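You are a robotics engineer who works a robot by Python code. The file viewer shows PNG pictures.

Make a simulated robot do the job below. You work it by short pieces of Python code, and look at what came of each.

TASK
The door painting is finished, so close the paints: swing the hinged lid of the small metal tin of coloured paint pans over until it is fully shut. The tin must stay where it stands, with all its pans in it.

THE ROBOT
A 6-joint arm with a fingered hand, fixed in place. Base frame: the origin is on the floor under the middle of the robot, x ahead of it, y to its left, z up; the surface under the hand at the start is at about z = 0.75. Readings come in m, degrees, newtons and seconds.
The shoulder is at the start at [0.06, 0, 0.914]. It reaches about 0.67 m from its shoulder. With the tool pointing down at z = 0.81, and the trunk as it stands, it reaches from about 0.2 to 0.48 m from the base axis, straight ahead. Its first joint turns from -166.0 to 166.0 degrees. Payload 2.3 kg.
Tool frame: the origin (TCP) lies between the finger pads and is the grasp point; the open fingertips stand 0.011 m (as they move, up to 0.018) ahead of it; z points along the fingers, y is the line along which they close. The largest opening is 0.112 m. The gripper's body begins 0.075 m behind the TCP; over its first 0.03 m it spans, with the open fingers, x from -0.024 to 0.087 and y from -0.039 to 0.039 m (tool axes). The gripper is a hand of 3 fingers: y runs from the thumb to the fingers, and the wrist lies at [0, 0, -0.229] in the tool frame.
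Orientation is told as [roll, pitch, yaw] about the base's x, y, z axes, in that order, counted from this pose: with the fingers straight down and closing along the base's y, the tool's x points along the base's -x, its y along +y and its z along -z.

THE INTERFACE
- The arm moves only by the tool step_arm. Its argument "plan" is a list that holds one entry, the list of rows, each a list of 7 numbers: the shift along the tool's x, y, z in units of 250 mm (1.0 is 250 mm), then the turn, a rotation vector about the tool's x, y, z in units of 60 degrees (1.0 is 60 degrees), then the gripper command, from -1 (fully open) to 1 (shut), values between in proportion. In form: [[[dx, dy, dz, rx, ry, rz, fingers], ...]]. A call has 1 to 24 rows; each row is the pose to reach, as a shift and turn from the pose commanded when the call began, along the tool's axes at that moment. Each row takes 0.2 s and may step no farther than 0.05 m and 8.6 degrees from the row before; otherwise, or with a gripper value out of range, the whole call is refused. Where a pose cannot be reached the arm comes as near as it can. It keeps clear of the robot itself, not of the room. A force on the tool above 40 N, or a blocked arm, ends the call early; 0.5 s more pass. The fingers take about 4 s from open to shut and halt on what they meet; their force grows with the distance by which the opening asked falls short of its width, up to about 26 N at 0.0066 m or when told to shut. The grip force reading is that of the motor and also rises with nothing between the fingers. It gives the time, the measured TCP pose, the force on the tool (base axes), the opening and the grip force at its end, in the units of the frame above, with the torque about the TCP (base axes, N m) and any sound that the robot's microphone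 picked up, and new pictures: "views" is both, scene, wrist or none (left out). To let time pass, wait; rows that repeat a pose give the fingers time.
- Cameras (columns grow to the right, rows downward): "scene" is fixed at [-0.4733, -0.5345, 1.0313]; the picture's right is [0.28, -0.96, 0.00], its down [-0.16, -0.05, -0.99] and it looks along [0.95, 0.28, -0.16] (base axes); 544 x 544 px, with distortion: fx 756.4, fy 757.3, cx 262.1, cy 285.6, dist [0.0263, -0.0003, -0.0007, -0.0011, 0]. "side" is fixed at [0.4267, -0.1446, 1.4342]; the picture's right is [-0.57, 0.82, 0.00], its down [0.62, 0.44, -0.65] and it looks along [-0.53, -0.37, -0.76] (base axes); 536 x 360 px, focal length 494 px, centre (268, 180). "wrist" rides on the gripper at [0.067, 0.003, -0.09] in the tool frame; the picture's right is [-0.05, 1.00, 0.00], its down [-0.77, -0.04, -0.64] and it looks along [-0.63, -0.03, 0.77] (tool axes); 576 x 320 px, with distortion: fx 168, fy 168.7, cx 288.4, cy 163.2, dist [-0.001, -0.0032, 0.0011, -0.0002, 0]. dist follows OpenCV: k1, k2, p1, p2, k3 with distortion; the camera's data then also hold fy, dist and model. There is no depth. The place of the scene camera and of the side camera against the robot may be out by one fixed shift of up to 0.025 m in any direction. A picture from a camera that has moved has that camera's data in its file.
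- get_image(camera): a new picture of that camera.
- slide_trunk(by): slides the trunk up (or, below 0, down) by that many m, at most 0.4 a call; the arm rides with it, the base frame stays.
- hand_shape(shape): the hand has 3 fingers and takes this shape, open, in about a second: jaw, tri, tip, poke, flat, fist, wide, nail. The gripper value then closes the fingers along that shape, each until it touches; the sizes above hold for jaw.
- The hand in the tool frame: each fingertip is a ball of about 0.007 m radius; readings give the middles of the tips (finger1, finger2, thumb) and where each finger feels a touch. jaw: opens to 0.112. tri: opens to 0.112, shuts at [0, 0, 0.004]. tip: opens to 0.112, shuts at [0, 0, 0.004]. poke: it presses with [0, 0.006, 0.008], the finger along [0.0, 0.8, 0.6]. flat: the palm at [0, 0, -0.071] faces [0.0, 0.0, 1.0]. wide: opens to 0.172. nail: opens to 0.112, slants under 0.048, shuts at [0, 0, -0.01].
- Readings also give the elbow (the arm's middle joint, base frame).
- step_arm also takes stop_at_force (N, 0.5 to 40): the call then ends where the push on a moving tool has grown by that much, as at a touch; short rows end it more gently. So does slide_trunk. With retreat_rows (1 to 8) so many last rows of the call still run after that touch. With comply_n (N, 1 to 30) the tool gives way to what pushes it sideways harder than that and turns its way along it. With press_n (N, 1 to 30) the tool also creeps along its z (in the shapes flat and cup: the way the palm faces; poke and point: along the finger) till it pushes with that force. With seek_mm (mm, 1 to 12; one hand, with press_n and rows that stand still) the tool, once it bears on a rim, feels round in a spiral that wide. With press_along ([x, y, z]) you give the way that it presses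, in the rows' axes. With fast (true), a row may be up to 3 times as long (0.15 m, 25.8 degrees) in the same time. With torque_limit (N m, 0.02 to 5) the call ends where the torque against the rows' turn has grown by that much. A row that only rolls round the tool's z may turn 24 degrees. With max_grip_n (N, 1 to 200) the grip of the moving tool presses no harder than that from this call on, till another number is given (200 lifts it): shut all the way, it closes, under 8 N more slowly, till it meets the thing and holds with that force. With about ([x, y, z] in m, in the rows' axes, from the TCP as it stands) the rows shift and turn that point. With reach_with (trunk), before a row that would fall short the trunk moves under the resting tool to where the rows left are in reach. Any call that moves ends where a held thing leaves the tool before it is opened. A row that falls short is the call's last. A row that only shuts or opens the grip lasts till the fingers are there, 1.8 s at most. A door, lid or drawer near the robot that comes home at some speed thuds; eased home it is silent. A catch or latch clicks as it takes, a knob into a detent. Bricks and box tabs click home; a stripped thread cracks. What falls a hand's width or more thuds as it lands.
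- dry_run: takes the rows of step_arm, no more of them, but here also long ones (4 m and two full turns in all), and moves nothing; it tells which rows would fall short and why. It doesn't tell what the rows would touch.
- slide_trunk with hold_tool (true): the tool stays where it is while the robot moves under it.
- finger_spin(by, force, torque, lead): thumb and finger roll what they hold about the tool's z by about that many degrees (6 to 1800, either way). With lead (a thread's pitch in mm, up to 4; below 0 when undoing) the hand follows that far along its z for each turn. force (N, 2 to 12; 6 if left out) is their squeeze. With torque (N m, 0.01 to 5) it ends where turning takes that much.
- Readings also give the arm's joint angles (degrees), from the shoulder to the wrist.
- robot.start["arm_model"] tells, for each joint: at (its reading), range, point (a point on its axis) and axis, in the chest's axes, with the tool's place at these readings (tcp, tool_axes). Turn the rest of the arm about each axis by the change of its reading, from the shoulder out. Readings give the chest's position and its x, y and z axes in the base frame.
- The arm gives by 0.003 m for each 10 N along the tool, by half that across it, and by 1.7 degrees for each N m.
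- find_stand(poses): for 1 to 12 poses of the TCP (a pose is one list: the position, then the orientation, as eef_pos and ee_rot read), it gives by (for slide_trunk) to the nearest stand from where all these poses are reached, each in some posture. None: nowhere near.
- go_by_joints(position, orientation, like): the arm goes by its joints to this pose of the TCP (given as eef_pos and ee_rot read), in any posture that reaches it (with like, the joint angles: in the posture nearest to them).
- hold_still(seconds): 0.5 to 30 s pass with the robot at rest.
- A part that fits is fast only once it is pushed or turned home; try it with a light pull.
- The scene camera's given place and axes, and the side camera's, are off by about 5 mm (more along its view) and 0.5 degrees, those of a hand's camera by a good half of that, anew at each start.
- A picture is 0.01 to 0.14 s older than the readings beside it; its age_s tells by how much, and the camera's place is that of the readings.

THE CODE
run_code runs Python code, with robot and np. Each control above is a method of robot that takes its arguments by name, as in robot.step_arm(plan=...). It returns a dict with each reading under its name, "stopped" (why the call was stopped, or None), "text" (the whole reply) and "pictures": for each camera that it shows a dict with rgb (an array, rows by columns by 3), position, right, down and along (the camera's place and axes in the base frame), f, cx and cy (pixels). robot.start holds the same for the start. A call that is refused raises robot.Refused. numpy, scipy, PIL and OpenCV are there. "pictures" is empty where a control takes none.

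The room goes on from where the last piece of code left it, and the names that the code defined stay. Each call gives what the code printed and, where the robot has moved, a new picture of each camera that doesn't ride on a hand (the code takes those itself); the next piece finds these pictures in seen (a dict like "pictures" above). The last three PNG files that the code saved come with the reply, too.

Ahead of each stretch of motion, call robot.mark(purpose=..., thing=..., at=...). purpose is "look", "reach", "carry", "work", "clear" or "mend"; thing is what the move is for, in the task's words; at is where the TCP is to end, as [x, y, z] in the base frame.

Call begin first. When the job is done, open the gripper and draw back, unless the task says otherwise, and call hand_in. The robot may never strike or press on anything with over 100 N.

Request:
begin()

```text
The code runs in /workdir/runs/start0.
time_s: 0.0
eef_pos: [0.0834, -0.2971, 0.9671]
ee_rot: [0.0, -0.1, 0.1]
ft_force: [0.3, 0.8, 0.0]
wrist_torque: [-0.01, 0.0, -0.01]
finger_gap: 0.112
grip_force: 0.1
shape: jaw
fingertips: [[0.0098, 0.0622, 0.0059], [-0.0099, 0.0619, 0.0058], [0.0, -0.0632, 0.0044]]
joint angles: [85.4, 17.9, 0.0, 59.7, -45.9, 128.3, 138.8]
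elbow: [0.069, -0.0945, 1.12]
trunk travel left (down, up): [-0.269, 0.321]
chest position: [-0.001, 0.0009, 0.9146]
chest axes: [[1.0, 0.0002, 0.0012], [-0.0002, 1.0, -0.0003], [-0.0012, 0.0003, 1.0]]
at 0 s; pictures: scene, side
```

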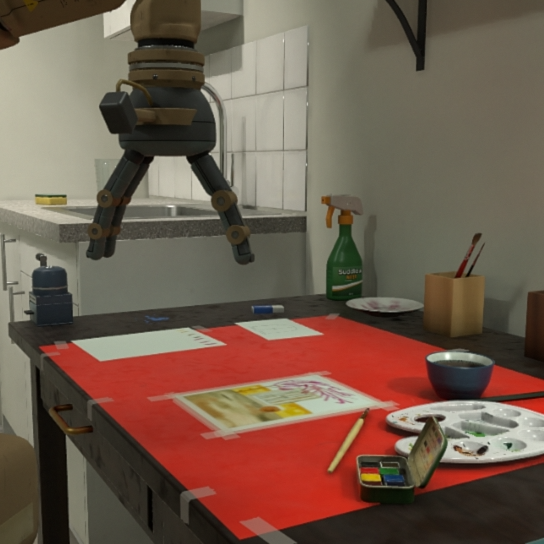

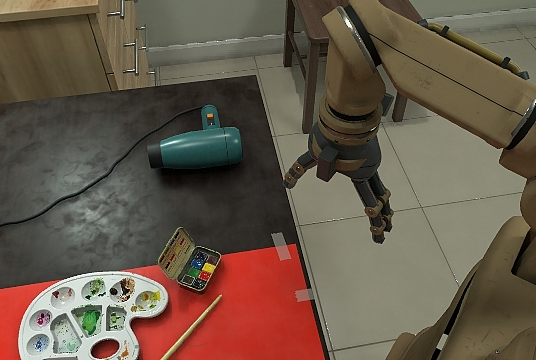

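```python
from PIL import Image
import cv2
S=robot.start
print(S.keys())
print(S['arm_model'])
P={k:robot.get_image(camera=k) for k in ['scene','side','wrist']}
print(P['wrist'].keys())
pics={k:P[k]['pictures'][k] for k in P}
for k,p in pics.items():
    print(k,{a:b for a,b in p.items() if a!='rgb'})
def crop(p,box,s,name):
    im=Image.fromarray(p['rgb']).crop(box); im=im.resize((im.width*s,im.height*s),Image.BICUBIC); im.save(name)
crop(pics['scene'],(340,400,470,520),8,'a.png')
crop(pics['side'],(140,210,240,310),10,'b.png')
crop(pics['wrist'],(0,0,576,320),2,'c.png')
```

```text
dict_keys(['stopped', 'text', 'time_s', 'eef_pos', 'ee_rot', 'ft_force', 'wrist_torque', 'finger_gap', 'grip_force', 'shape', 'fingertips', 'joint angles', 'elbow', 'trunk travel left (down, up)', 'chest position', 'chest axes', 'pictures', 'arm_model'])
{'at': [85.35, 17.87, 0.0, 59.75, -45.89, 128.28, 138.75], 'range': [[-164.0, 164.0], [-84.0, 118.0], [0.0, 0.0], [2.0, 147.0], [-164.0, 164.0], [-164.0, 164.0], [-172.0, 172.0]], 'point': [[0.0609, -0.0002, -0.1412], [0.0611, -0.0002, 0.0], [0.0629, -0.0212, 0.0654], [0.0693, -0.0987, 0.2085], [0.0742, -0.1581, 0.2523], [0.0856, -0.298, 0.2831], [0.0855, -0.2979, 0.2131]], 'axis': [[-0.0012, 0.0003, -1.0], [0.9967, 0.0811, -0.0011], [0.0, 0.0, 0.0], [0.9967, 0.0811, -0.0011], [0.0794, -0.9736, 0.2141], [0.6506, -0.5708, -0.5009], [-0.001, 0.0002, -1.0]], 'slides': [False, False, False, False, False, False, False], 'tcp': [0.0854, -0.2979, 0.0543], 'tool_axes': [[-1.0, 0.0, 0.001], [-0.0001, 1.0, 0.0002], [-0.001, 0.0002, -1.0]]}
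dict_keys(['stopped', 'text', 'taken', 'pictures'])
scene {'position': array([-0.4733, -0.5345,  1.0313]), 'right': array([ 0.2797, -0.9601,  0.    ]), 'down': array([-0.1564, -0.0456, -0.9866]), 'along': array([ 0.9472,  0.276 , -0.1629]), 'f': 756.4, 'cx': 262.1, 'cy': 285.6, 'fy': 757.3, 'dist': array([ 0.0263, -0.0003, -0.0007, -0.0011,  0.    ]), 'model': 'radial', 'age_s': 0.104}
side {'position': array([ 0.4267, -0.1446,  1.4342]), 'right': array([-0.5729,  0.8196,  0.    ]), 'down': array([ 0.6248,  0.4367, -0.6472]), 'along': array([-0.5305, -0.3708, -0.7623]), 'f': 494.5, 'cx': 268.0, 'cy': 180.0, 'age_s': 0.108}
wrist {'position': array([ 0.0164, -0.2931,  1.0576]), 'right': array([4.52e-02, 9.99e-01, 3.00e-04]), 'down': array([ 0.7704, -0.035 ,  0.6366]), 'along': array([ 0.6359, -0.0285, -0.7712]), 'f': 168.0, 'cx': 288.4, 'cy': 163.2, 'fy': 168.7, 'dist': array([-0.001 , -0.0032,  0.0011, -0.0002,  0.    ]), 'model': 'radial', 'age_s': 0.04}
at 0 s; pictures: a.png, b.png, c.png
```

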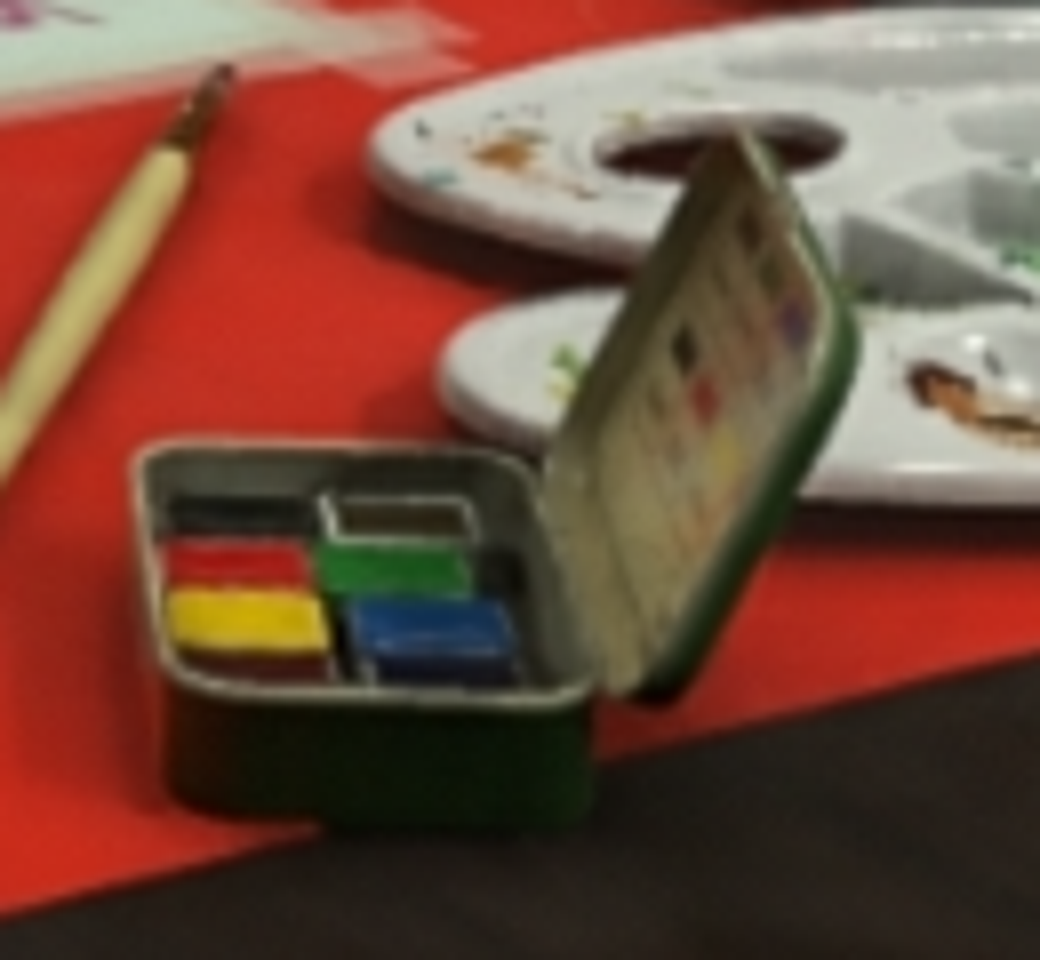

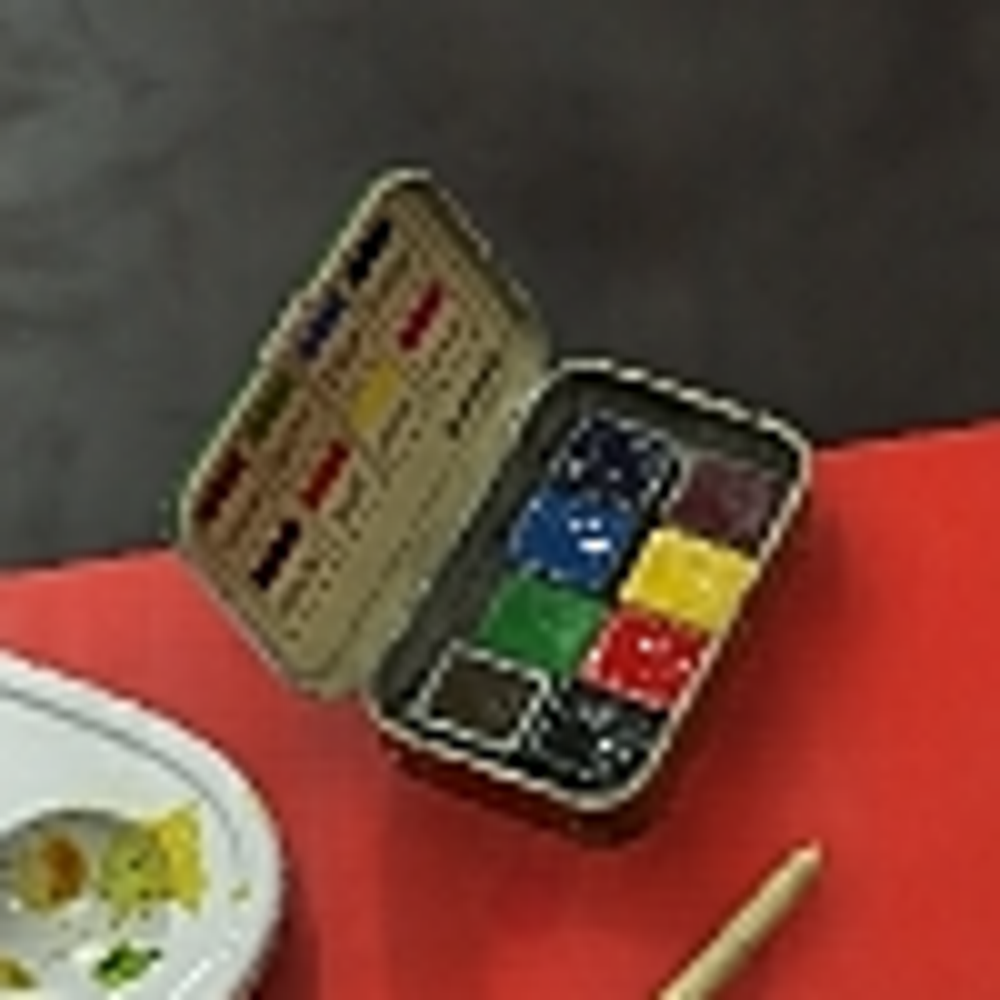

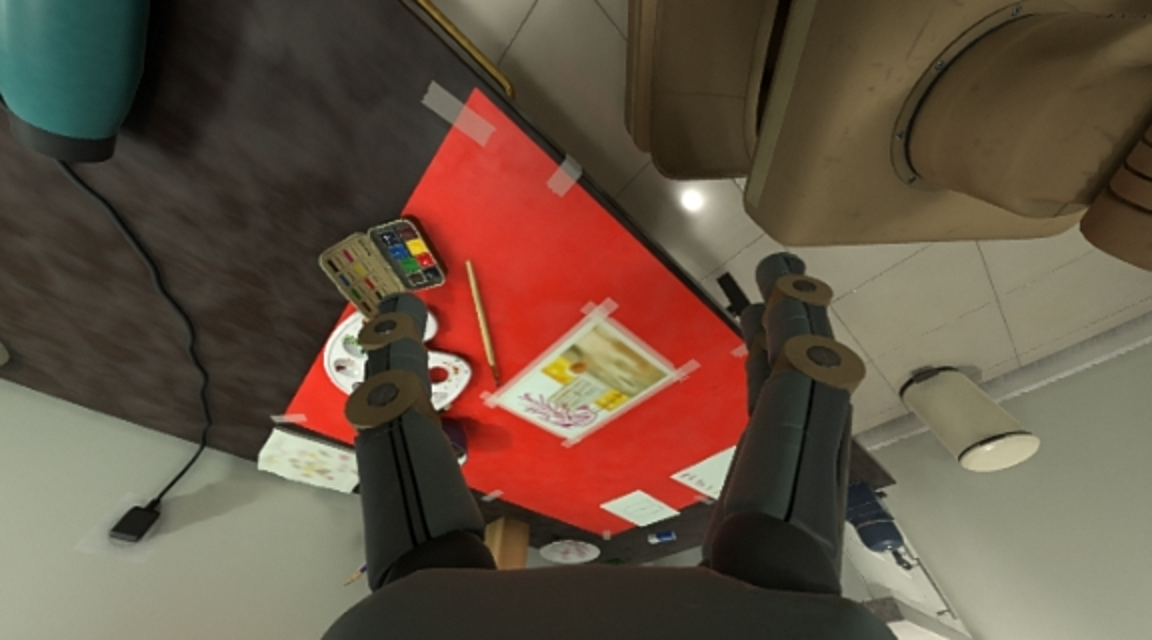

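```python
def avg(cam,n=6):
    ims=[robot.get_image(camera=cam)['pictures'][cam] for i in range(n)]
    p=dict(ims[0]); p['rgb']=np.mean([i['rgb'].astype(float) for i in ims],0).round().astype(np.uint8); return p
pics={k:avg(k) for k in ['scene','side','wrist']}
crop(pics['wrist'],(150,95,260,205),9,'a.png')
crop(pics['scene'],(0,0,544,544),2,'b.png')
crop(pics['side'],(0,0,536,360),3,'c.png')
```

```text
at 0 s; pictures: a.png, b.png, c.png
```

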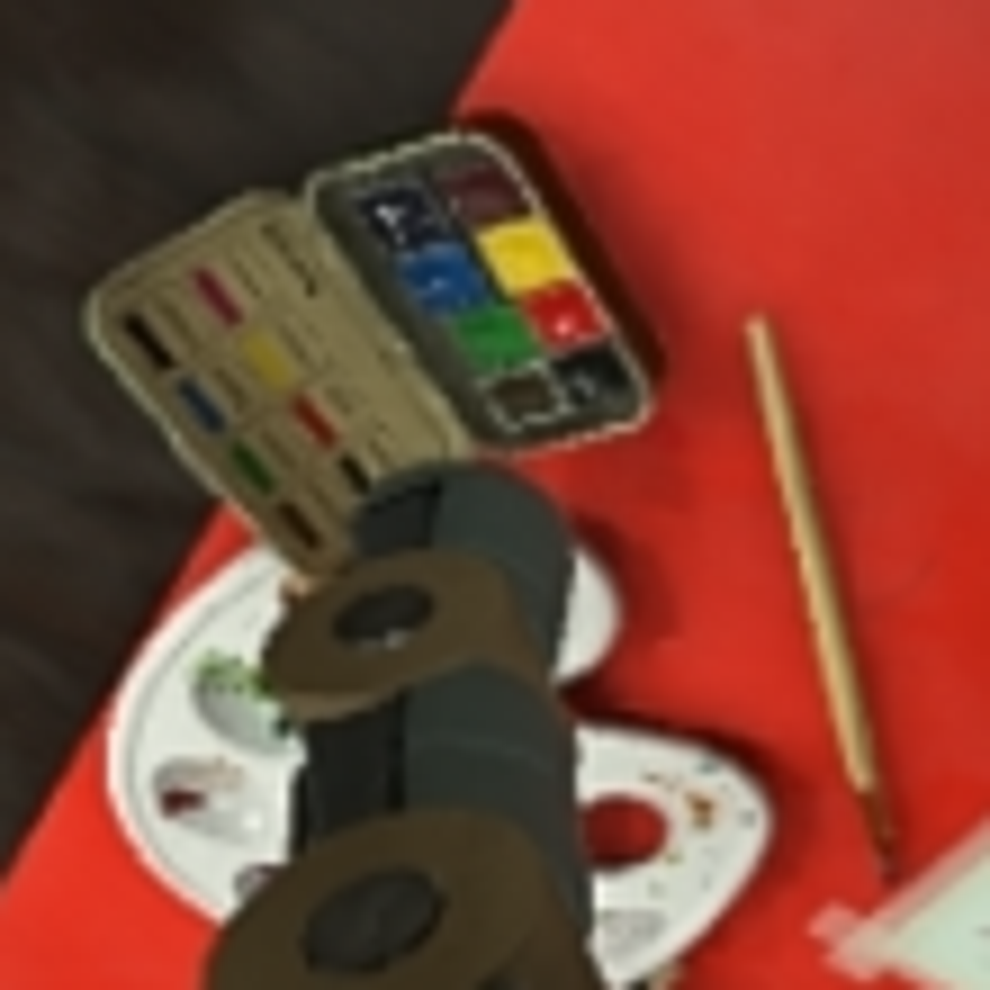

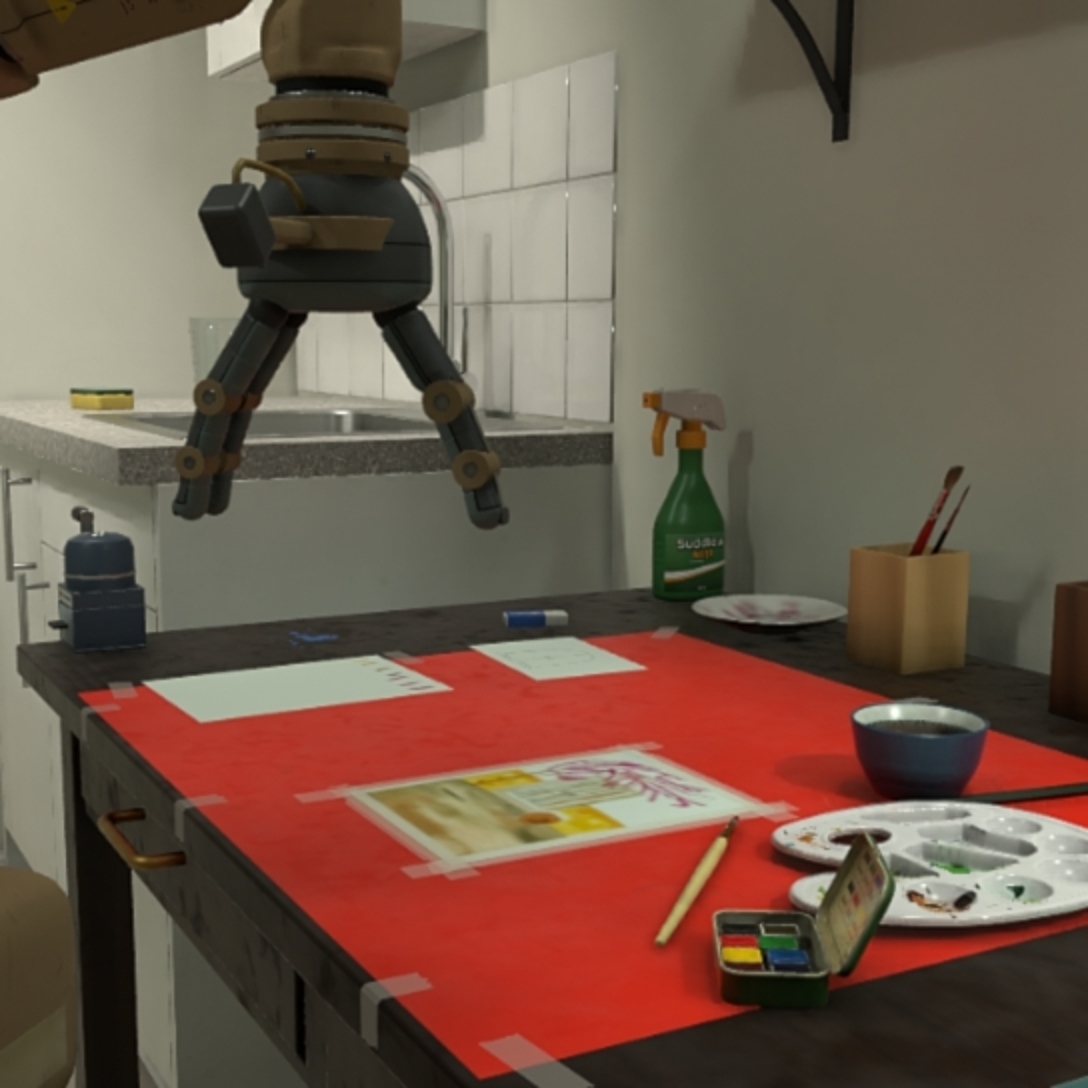

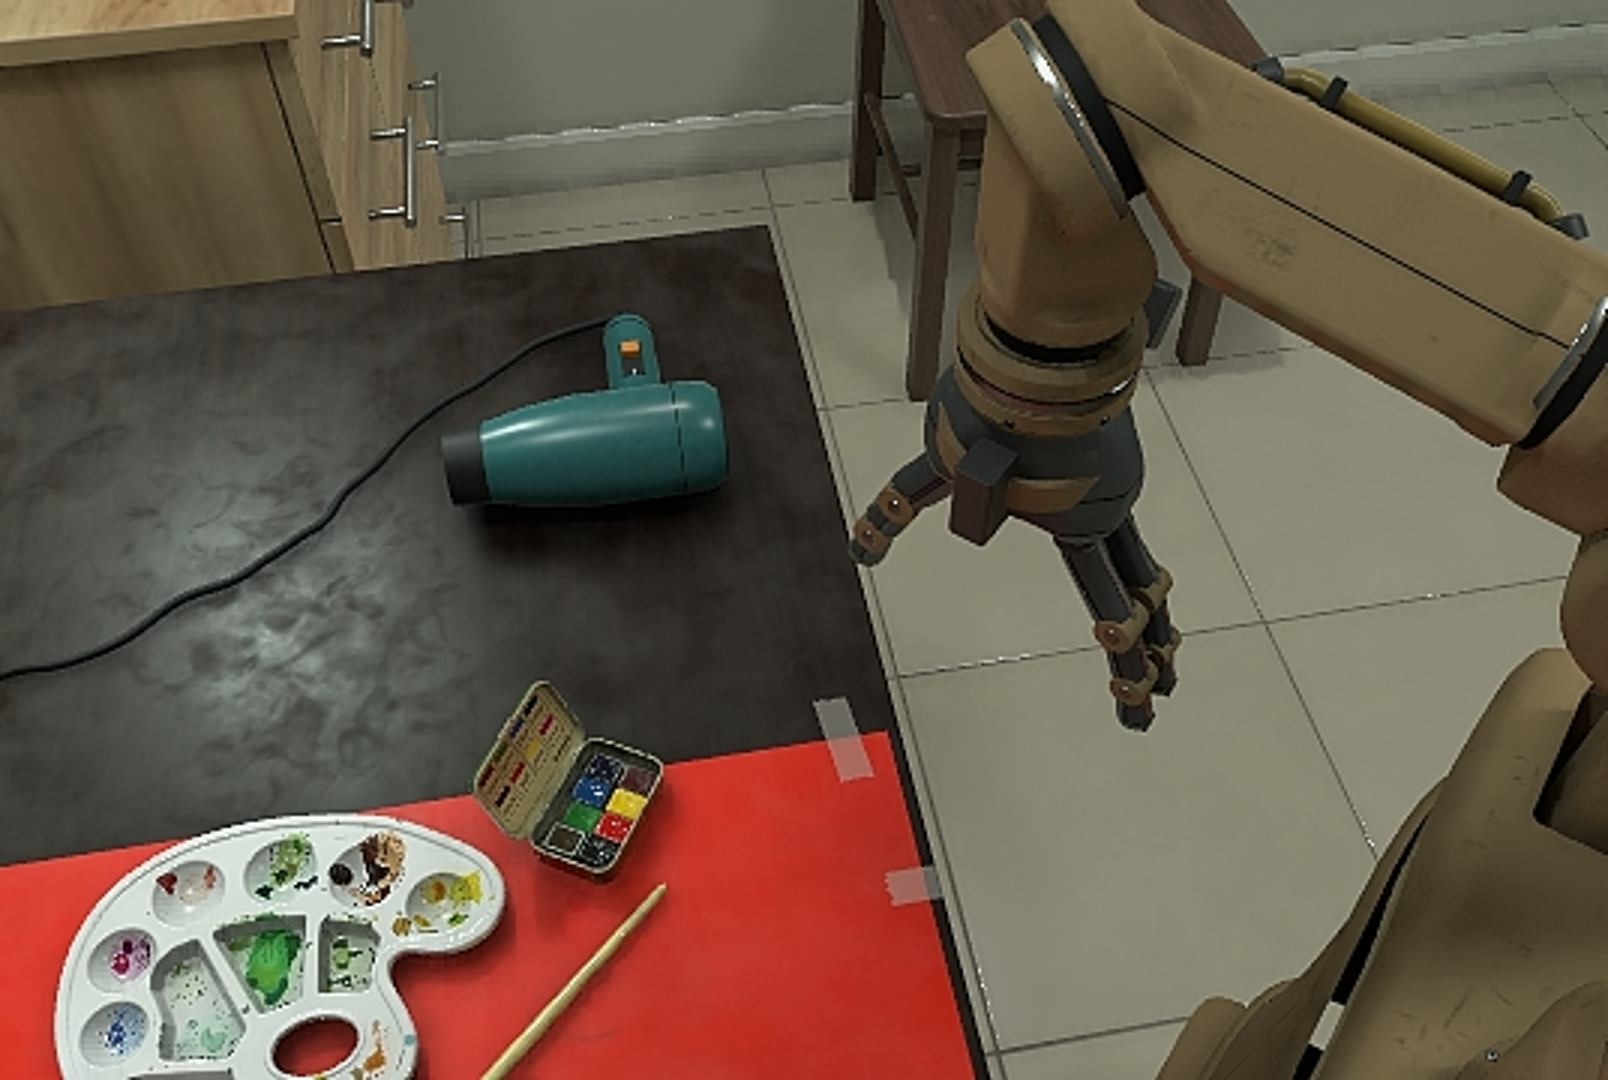

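```python
from scipy.spatial.transform import Rotation as Rot
from scipy.optimize import least_squares
R0=np.diag([-1.,1,-1])
def Rtool(rpy): return Rot.from_euler('xyz',rpy,degrees=True).as_matrix()@R0
def proj(p,X,d=np.zeros(6)):
    X=np.atleast_2d(X).astype(float)
    A=np.array([p['right'],p['down'],p['along']])@Rot.from_rotvec(d[3:]).as_matrix().T
    c=(X-p['position']-d[:3])@A.T
    x=c[:,0]/c[:,2];y=c[:,1]/c[:,2]
    k1,k2,p1,p2,k3=p.get('dist',np.zeros(5)); r=x*x+y*y; g=1+k1*r+k2*r*r+k3*r**3
    xd=x*g+2*p1*x*y+p2*(r+2*x*x); yd=y*g+p1*(r+2*y*y)+2*p2*x*y
    return np.c_[p['f']*xd+p['cx'],p.get('fy',p['f'])*yd+p['cy']]
sc=lambda a,b:(340+a/8,400+b/8); sd=lambda a,b:(140+a/10,210+b/10); wr=lambda a,b:(150+a/9,95+b/9)
obs={'corner':dict(scene=(239,539.5),side=(296,243.7),wrist=(238,43.5)),
'brush':dict(scene=(330.5,471),side=sd(815,850),wrist=wr(757,318)),
'yel':dict(scene=sc(247,618),side=sd(688,577),wrist=wr(525,258)),
'grn':dict(scene=sc(393,568),side=sd(543,622),wrist=wr(492,338)),
'red':dict(scene=sc(237,563),side=sd(648,658),wrist=wr(560,318)),
'blu':dict(scene=sc(430,622),side=sd(575,538),wrist=wr(440,280)),
'lred':dict(scene=sc(705,400),side=sd(322,475),wrist=wr(315,420)),
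'lblk':dict(scene=sc(685,348),side=sd(277,555),wrist=wr(355,474)),
'lblu':dict(scene=sc(795,325),side=sd(322,327),wrist=wr(200,405)),
'lyel':dict(scene=sc(725,462),side=sd(372,398),wrist=wr(268,360)),
'brushtip':dict(scene=sc(228,68),wrist=wr(892,880)),
'palorange':dict(scene=sc(505,155),side=(378/3,1058/3),wrist=wr(700,812)),
'sun':dict(scene=(269,409.5),wrist=(289,183.5)),
}
tcp0=np.array(S['eef_pos']);Rt0=Rtool(S['ee_rot'])
tips=tcp0+np.array(S['fingertips'])@Rt0.T
known=[(tips[0],dict(scene=(95,253),side=(1163/3,682/3))),(tips[1],dict(scene=(107.5,251.5),side=(1135/3,716/3))),(tips[2],dict(scene=(243.5,257),side=(866/3,552/3)))]
for X,o in known:
    print([(c,proj(pics[c],X).round(1),np.round(o[c],1)) for c in o])
cams=['scene','side','wrist'];names=list(obs)
def res(v):
    sh=v[:3];D={c:v[3+6*i:9+6*i].copy() for i,c in enumerate(cams)}
    r=[sh/0.012]
    for c in cams:
        k=0.6 if c=='wrist' else 1
        r+= [D[c][:3]/(0.004*k),D[c][3:]/np.radians(0.4*k)]
    D={c:D[c]+(np.r_[sh,0,0,0] if c!='wrist' else 0) for c in cams}
    X=v[21:].reshape(-1,3)
    for n,x in zip(names,X):
        for c,u in obs[n].items(): r.append((proj(pics[c],x,D[c])[0]-u)/0.6)
    for x,o in known:
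        for c,u in o.items(): r.append((proj(pics[c],x,D[c])[0]-u)/1.5)
    return np.concatenate(r)
v0=np.r_[np.zeros(21),np.tile([0.15,-0.45,0.77],len(names))]
f=least_squares(res,v0);v=f.x
print(f.cost,v[:3].round(4),v[3:21].reshape(3,6).round(4))
D={c:v[3+6*i:9+6*i]+(np.r_[v[:3],0,0,0] if c!='wrist' else 0) for i,c in enumerate(cams)}
cov=np.linalg.inv(f.jac.T@f.jac)
for i,n in enumerate(names):print(n,v[21+3*i:24+3*i].round(4),np.sqrt(np.diag(cov))[21+3*i:24+3*i].round(4))
print(f.fun.round(1))
```

```text
[('scene', array([[ 95.3, 248.4]]), array([ 95, 253])), ('side', array([[377.1, 219.1]]), array([387.7, 227.3]))]
[('scene', array([[107.2, 245.6]]), array([107.5, 251.5])), ('side', array([[369.2, 230.3]]), array([378.3, 238.7]))]
[('scene', array([[247.3, 250.3]]), array([243.5, 257. ])), ('side', array([[283.8, 177.2]]), array([288.7, 184. ]))]
10.787014099511607 [-0.0092 -0.0127  0.0002] [[-0.0008  0.0012  0.0027 -0.0011 -0.0066  0.0087]
 [-0.0003 -0.0026 -0.0026  0.0022 -0.0049 -0.001 ]
 [-0.0008 -0.0029 -0.0006 -0.0024  0.0019 -0.0019]]
corner [ 0.0332 -0.3731  0.7505] [0.0016 0.0012 0.0017]
brush [ 0.175  -0.415   0.7538] [0.0019 0.0014 0.0019]
yel [ 0.1532 -0.456   0.7621] [0.0019 0.0014 0.0019]
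grn [ 0.1718 -0.4697  0.7621] [0.0019 0.0015 0.0019]
red [ 0.1674 -0.4527  0.7623] [0.0019 0.0014 0.0019]
blu [ 0.1576 -0.4755  0.7622] [0.0019 0.0015 0.0019]
lred [ 0.1791 -0.503   0.783 ] [0.002  0.0016 0.0019]
lblk [ 0.1932 -0.4995  0.7835] [0.002  0.0016 0.0019]
lblu [ 0.1653 -0.513   0.7978] [0.0019 0.0016 0.0018]
lyel [ 0.1642 -0.5064  0.782 ] [0.002  0.0016 0.0019]
brushtip [ 0.3637 -0.4212  0.7552] [0.0046 0.0018 0.003 ]
palorange [ 0.3205 -0.4657  0.7614] [0.0025 0.0018 0.0023]
sun [ 0.3332 -0.3098  0.7529] [0.0047 0.0017 0.003 ]
[-0.8 -1.1  0.  -0.2  0.3  0.7 -0.2 -0.9  1.2 -0.1 -0.7 -0.7  0.3 -0.7
 -0.1 -0.3 -1.2 -0.3 -0.6  0.5 -0.4 -0.  -0.   0.1  0.2 -0.2 -0.1 -0.6
  0.2 -0.3 -0.  -0.9  0.5  0.1 -0.2  0.   0.3 -0.1 -0.4 -0.  -0.1 -0.2
 -0.1  0.2 -0.3 -0.  -0.1 -0.4 -0.2  0.4 -0.3 -0.1  0.  -0.4 -0.4  0.4
 -0.2  0.3  0.   0.7  0.2 -0.2  0.5  0.2  0.2  0.4 -0.3  0.3  0.8  0.1
  0.   0.2  0.1 -0.1  0.2  0.4 -0.2  0.6  0.3  0.2 -0.1 -0.3  0.3 -0.6
  0.6 -0.2 -0.5 -0.4  0.2 -0.3 -1.5  0.1 -0.   0.2 -0.1  0.2  0.7 -1.2
 -0.4 -0.2 -0.1 -0.3 -0.1 -0.1 -0.3  0.9 -0.3]
at 0 s; pictures: none, as the robot has not moved
```

```python
rim={'side':[sd(*a) for a in [(560,372),(600,358),(700,390),(785,422),(808,465),(770,545),(700,670),(645,775),(600,805),(500,775),(400,735),(368,695),(400,630),(480,490)]],
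'scene':[sc(*a) for a in [(140,460),(170,443),(330,447),(500,455),(530,475),(585,680),(540,700),(380,697),(220,688),(170,665),(150,560)]],
'wrist':[wr(*a) for a in [(312,185),(380,155),(455,133),(505,160),(570,265),(645,385),(635,422),(560,440),(490,447),(400,325)]]}
lid={'side':[sd(*a) for a in [(410,175),(375,195),(300,305),(230,425),(185,510),(195,560),(260,650),(310,695),(435,190),(490,260),(545,335)]],
'wrist':[wr(*a) for a in [(90,320),(105,285),(180,235),(250,197),(130,380),(250,520)]],
'scene':[sc(*a) for a in [(738,130),(790,210),(835,310),(825,370),(730,540),(640,680),(690,190),(560,430)]]}
def rrect(L,W,r,n=12):
    pts=[]
    for i,(sx,sy) in enumerate([(1,1),(-1,1),(-1,-1),(1,-1)]):
        for a in np.linspace(i*np.pi/2,(i+1)*np.pi/2,n): pts.append([sx*(L/2-r)+r*np.cos(a),sy*(W/2-r)+r*np.sin(a)])
    return np.array(pts+[pts[0]])
def model(q,ang=None,off=0):
    cx,cy,z,yaw,L,W,r,a,hv,hz=q
    if ang is not None:a=ang
    u=np.array([np.cos(yaw),np.sin(yaw),0]);w=np.array([-np.sin(yaw),np.cos(yaw),0]);Z=np.array([0,0,1.]);C=np.array([cx,cy,z])
    o=rrect(L,W,r);B=C+o[:,:1]*u+o[:,1:]*w
    o=rrect(L+.002,W+.002,r+.001)
    H=C+w*(-W/2+hv)+Z*hz
    Ld=H+o[:,:1]*u+(o[:,1:]+W/2+.001)*(np.cos(a)*w+np.sin(a)*Z)+off*(-np.sin(a)*w+np.cos(a)*Z)
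    return B,Ld
def dpoly(P,pts):
    a=P[:-1];b=P[1:];out=[]
    for p in pts:
        t=np.clip(((p-a)*(b-a)).sum(1)/(((b-a)**2).sum(1)+1e-12),0,1)
        out.append(np.linalg.norm(a+t[:,None]*(b-a)-p,axis=1).min())
    return np.array(out)
def r2(q):
    B,Ld=model(q)
    return np.concatenate([dpoly(proj(pics[c],B,D[c]),np.array(rim[c])) for c in cams]+[dpoly(proj(pics[c],Ld,D[c]),np.array(lid[c])) for c in cams])
f2=least_squares(r2,[0.162,-0.465,0.77,0.24,0.07,0.05,0.008,np.radians(118),0,0],x_scale=[.01,.01,.01,.1,.01,.01,.01,.1,.01,.01]);q=f2.x
print(q.round(4),np.degrees(q[[3,7]]),f2.fun.round(1))
def overlay(p,c,box,s,curves,name):
    im=np.array(Image.fromarray(p['rgb']).crop(box).resize(((box[2]-box[0])*s,(box[3]-box[1])*s),Image.BICUBIC))
    for X,col in curves:
        uv=(proj(p,X,D[c])-box[:2])*s
        cv2.polylines(im,[uv.round().astype(np.int32)],False,col,1)
    Image.fromarray(im).save(name)
B,Ld=model(q);_,Lo=model(q,off=0.005);Bb=B.copy();Bb[:,2]=0.751
cur=[(B,(0,255,255)),(Ld,(255,0,255)),(Lo,(255,255,0)),(Bb,(0,255,255))]
overlay(pics['scene'],'scene',(340,400,470,520),8,cur,'a.png');overlay(pics['side'],'side',(140,210,240,310),10,cur,'b.png');overlay(pics['wrist'],'wrist',(150,95,260,205),9,cur,'c.png')
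```

```text
[ 1.6260e-01 -4.6650e-01  7.6590e-01  2.2890e-01  7.0700e-02  4.5300e-02
  8.9000e-03  2.0352e+00 -2.4000e-03 -8.0000e-04] [ 13.11217912 116.61077957] [0.3 0.  0.4 0.2 0.1 0.6 0.  0.1 0.1 0.  0.1 0.1 0.4 0.4 0.3 0.1 0.  0.3
 0.2 0.1 0.  0.2 0.5 0.3 0.4 0.4 0.1 0.  0.  0.  0.2 0.2 0.5 0.5 1.  0.4
 0.4 0.1 0.2 0.  0.1 0.1 0.1 0.1 0.2 0.3 0.1 0.  0.3 0.7 0.3 0.1 0.2 0.6
 0.1 0.3 0.1 0.1 0.3 0.2]
at 0 s; pictures: a.png, b.png, c.png
```

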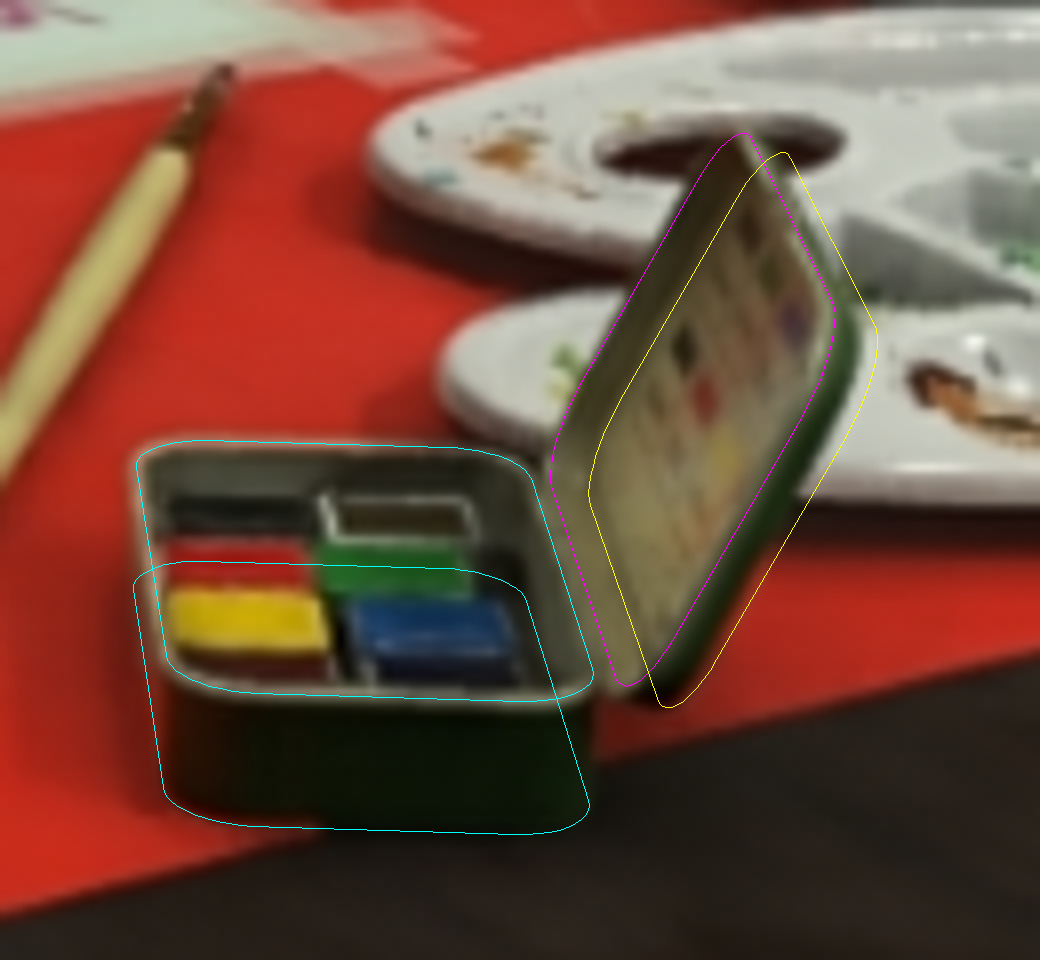

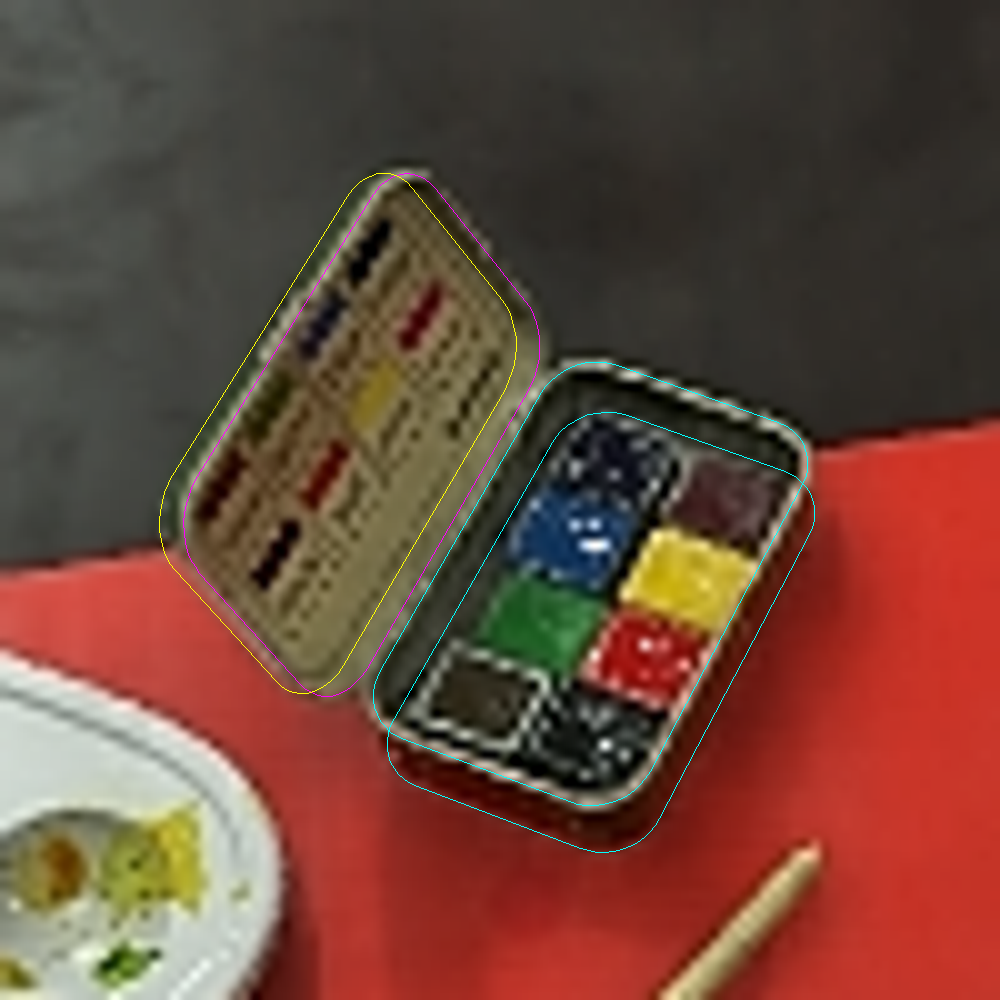

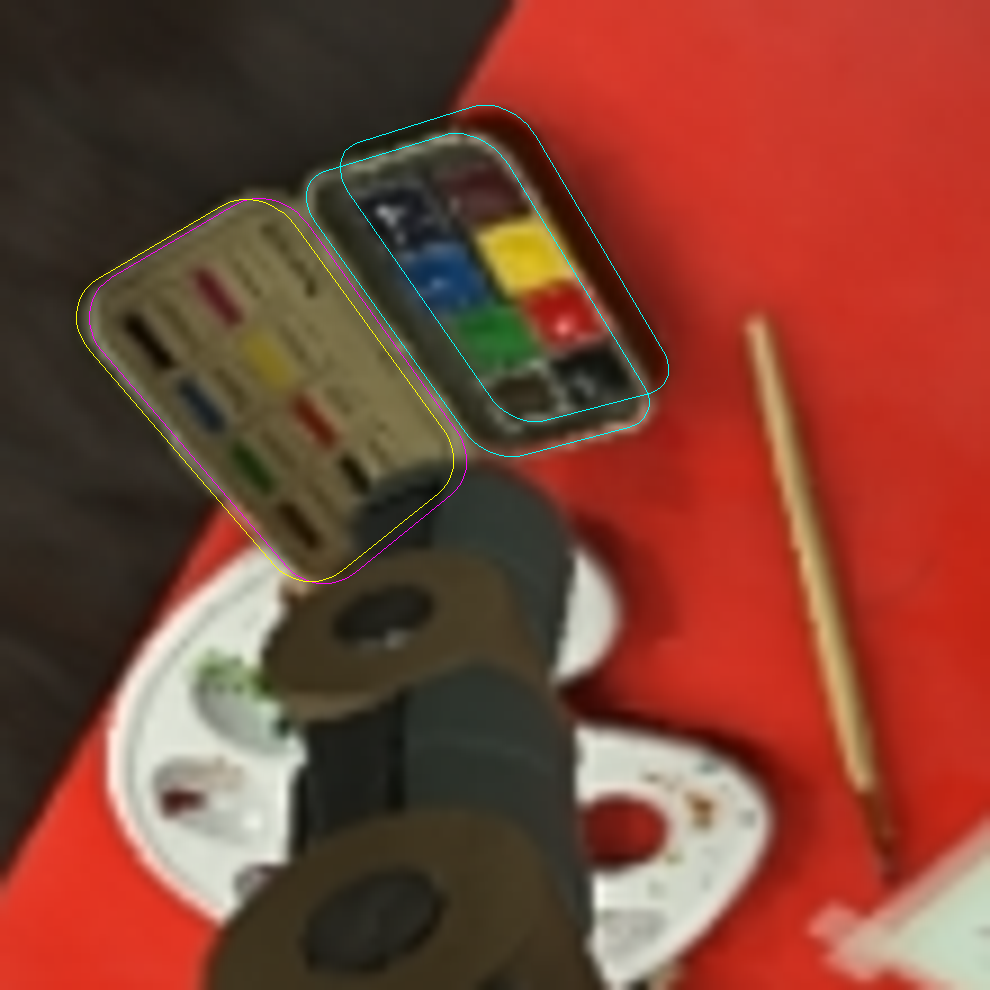

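```python
yaw=np.degrees(q[3]);u=np.array([np.cos(q[3]),np.sin(q[3]),0]);w=np.array([-u[1],u[0],0]);Z=np.array([0,0,1.]);C=np.array([q[0],q[1],0])
def W(a,z,b=0): return C+a*w+z*Z+b*u
def ray(c,uv,z,p=None):
    p=p or pics[c]
    return np.r_[least_squares(lambda x:proj(p,np.r_[x,z],D[c])[0]-uv,[0.1,-0.45]).x,z]
for n,uv,z in [('dryer',(200,160),0.79),('dryer nose',(150,160),0.79),('dryer back',(240,155),0.79),('pal',(168,297),0.762),('pal2',(155,282),0.762),('pal3',(130,272),0.762)]:
    X=ray('side',uv,z);print(n,X.round(3),'u,w',((X-C)@u).round(3),((X-C)@w).round(3))
def rows_from(p0,Ra,poses,g=-1):
    return [[*(Ra.T@(p-p0)/0.25),*(np.degrees(Rot.from_matrix(Ra.T@R).as_rotvec())/60),g] for p,R in poses]
for th in [26,30,33,36]:
    p=W(-0.066,0.797)
    print(th,robot.find_stand(poses=[[*p,-th,0,yaw]])['text'])
    print(robot.dry_run(plan=[rows_from(tcp0,Rt0,[(W(-0.066,0.84),Rtool([-th,0,yaw])),(p,Rtool([-th,0,yaw]))])])['text'])
```

```text
dryer [ 0.006 -0.593  0.79 ] u,w -0.181 -0.088
dryer nose [ 0.056 -0.665  0.79 ] u,w -0.149 -0.169
dryer back [-0.044 -0.543  0.79 ] u,w -0.218 -0.027
pal [ 0.225 -0.474  0.762] u,w 0.059 -0.022
pal2 [ 0.218 -0.507  0.762] u,w 0.045 -0.052
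pal3 [ 0.228 -0.55   0.762] u,w 0.044 -0.097
26 by: None
would fall short: row 1, 2 (row 1: the arm is stretched; short by 0.048 m and 5.0 degrees; the last pose is in reach with the trunk moved by 0.1 m; with reach_with the robot looks for a place from which the rows are in reach)
fingertips at the last pose, as now bent (base frame): [[0.156, -0.482, 0.766], [0.175, -0.477, 0.766], [0.191, -0.588, 0.822]]
30 by: None
would fall short: row 1 (row 1: the arm is stretched; short by 0.007 m and 1.0 degrees; another posture of the arm reaches the last pose; with reach_with the robot looks for a place from which the rows are in reach)
fingertips at the last pose, as now bent (base frame): [[0.156, -0.484, 0.762], [0.176, -0.479, 0.762], [0.19, -0.587, 0.826]]
33 by: 0.1
every row is in reach
fingertips at the last pose, as now bent (base frame): [[0.157, -0.486, 0.76], [0.176, -0.481, 0.76], [0.19, -0.585, 0.829]]
36 by: 0.1
every row is in reach
fingertips at the last pose, as now bent (base frame): [[0.157, -0.488, 0.757], [0.177, -0.483, 0.757], [0.19, -0.583, 0.831]]
at 0 s; pictures: scene, side
```

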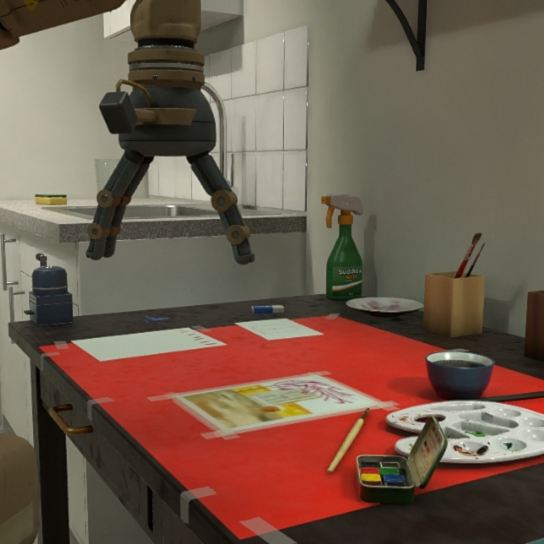

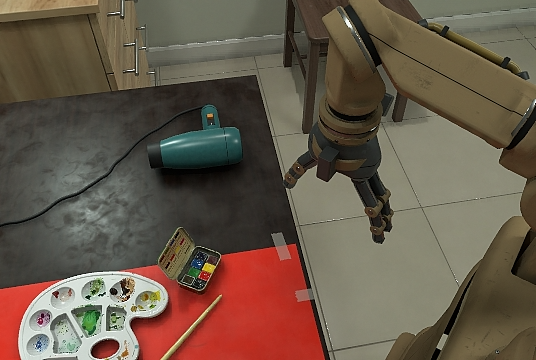

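```python
robot.mark(purpose='reach',thing='lid of the paint tin',at=W(-0.066,0.80).round(4).tolist())
r=robot.hand_shape(shape='poke');print(r['text'])
p1={k:avg(k,3) for k in cams}
crop(p1['scene'],(80,110,260,290),6,'a.png');crop(p1['side'],(280,110,410,250),7,'b.png');crop(p1['wrist'],(0,0,576,320),2,'c.png')
```

```text
time_s: 1.6
eef_pos: [0.0833, -0.297, 0.9672]
ee_rot: [0.0, -0.1, 0.1]
ft_force: [-0.2, -0.3, -1.1]
wrist_torque: [-0.01, -0.01, 0.01]
finger_gap: 0.0002
grip_force: 0.1
shape: poke
fingertips: [[0.0095, 0.0107, -0.0161], [-0.01, 0.0116, -0.0158], [0.0004, 0.0205, -0.0114]]
joint angles: [85.4, 17.8, 0.0, 59.8, -45.8, 128.3, 138.7]
elbow: [0.069, -0.0945, 1.12]
trunk travel left (down, up): [-0.269, 0.321]
chest position: [-0.001, 0.0009, 0.9146]
chest axes: [[1.0, 0.0, 0.0012], [0.0, 1.0, -0.0003], [-0.0012, 0.0003, 1.0]]
at 2 s; pictures: scene, side, a.png, b.png, c.png
```

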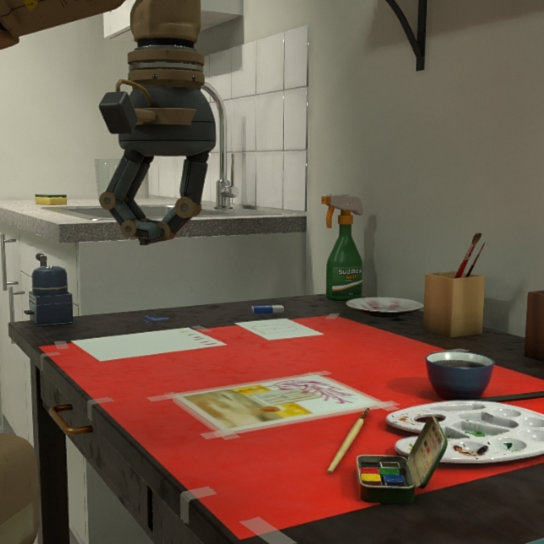

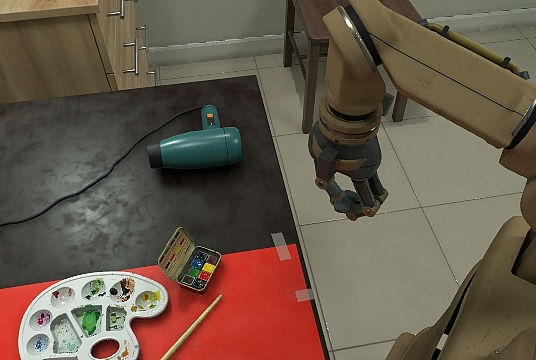

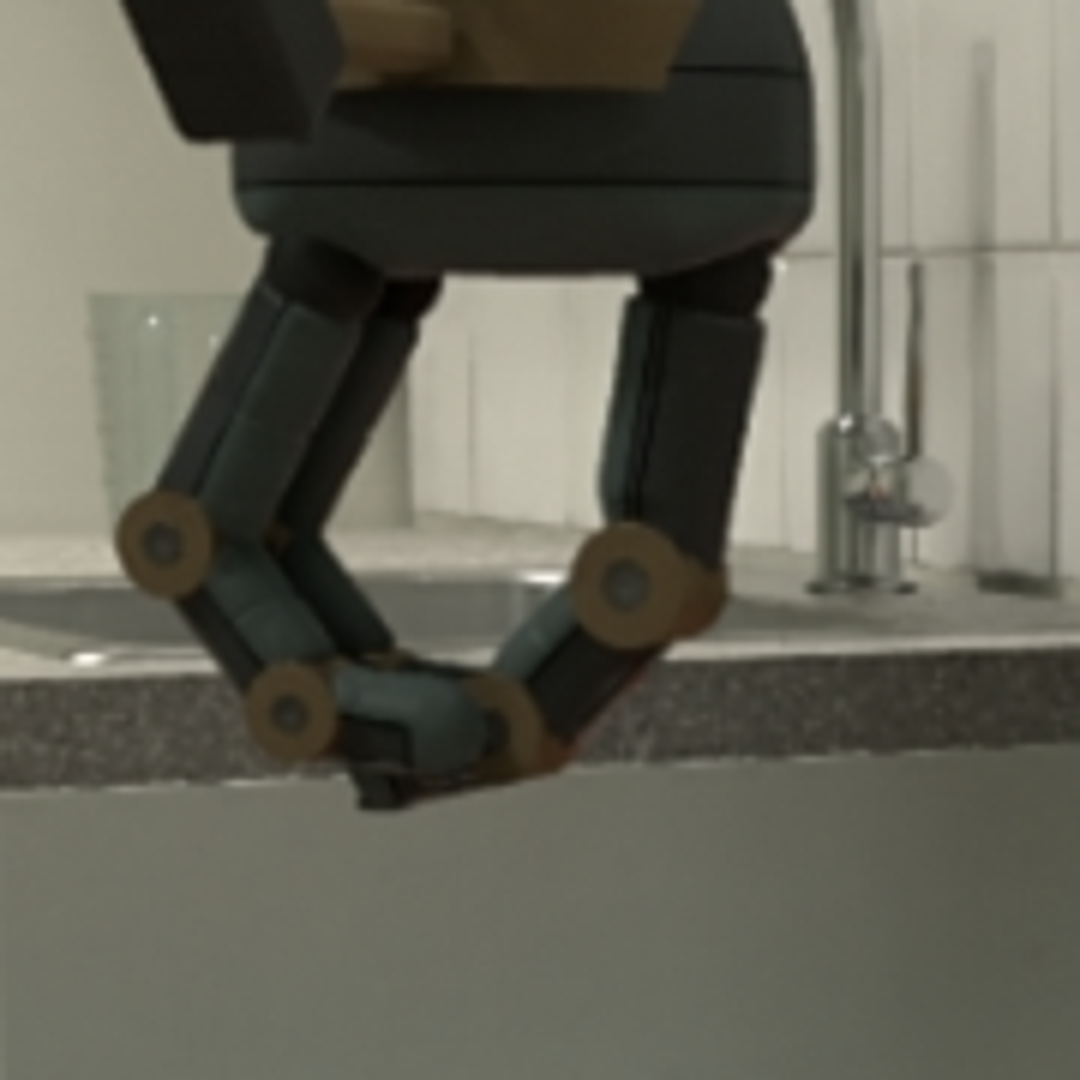

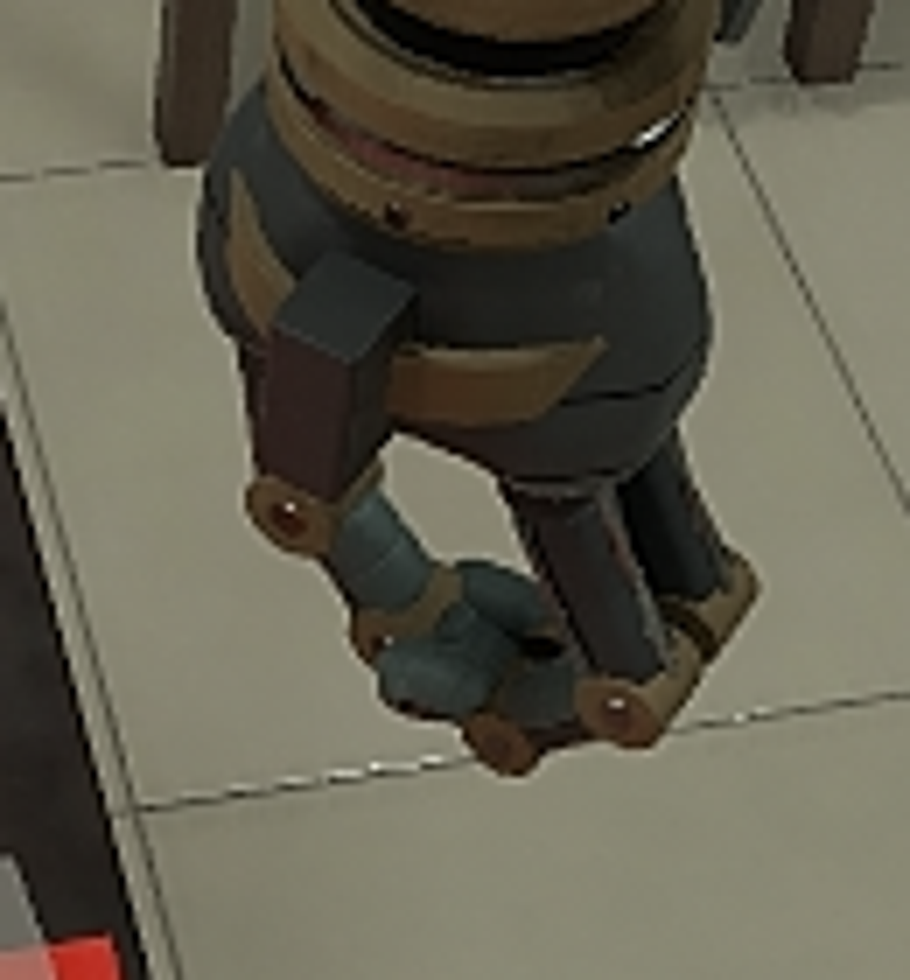

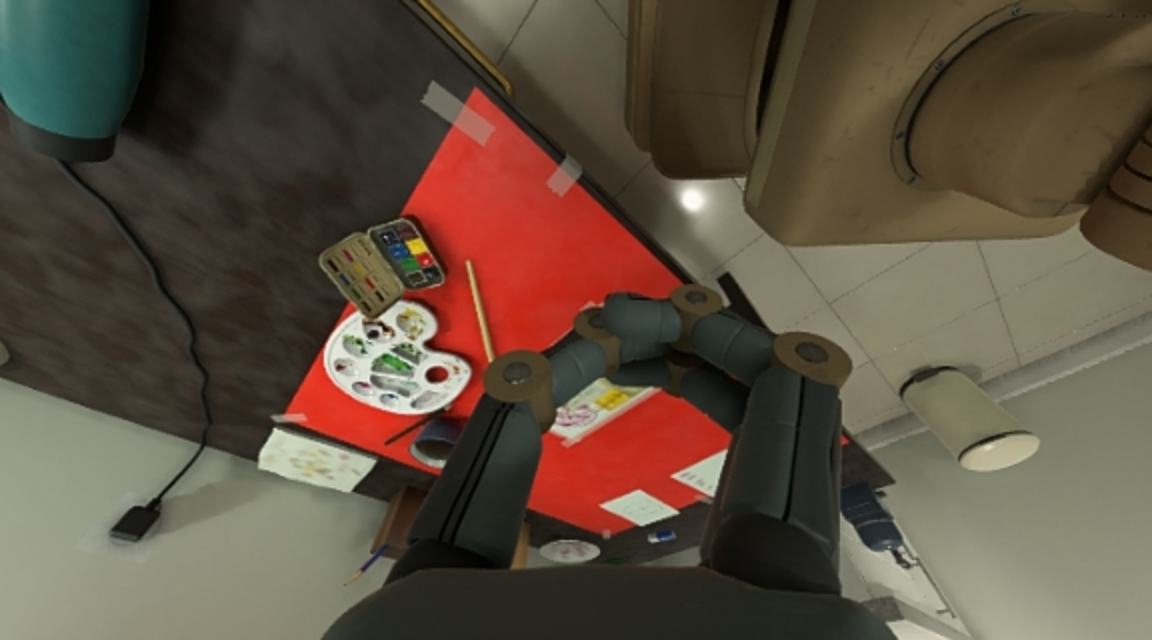

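```python
print(robot.dry_run(plan=[[[0,0,0,0,0,0,-1]]])['text'])
p2={k:avg(k,3) for k in cams}
crop(p2['scene'],(80,110,260,290),6,'a.png');crop(p2['wrist'],(190,110,450,320),4,'c.png')
```

```text
every row is in reach
fingertips at the last pose, as now bent (base frame): [[0.074, -0.287, 0.984], [0.094, -0.287, 0.984], [0.084, -0.277, 0.98]]
at 2 s; pictures: scene, side, a.png, c.png
```

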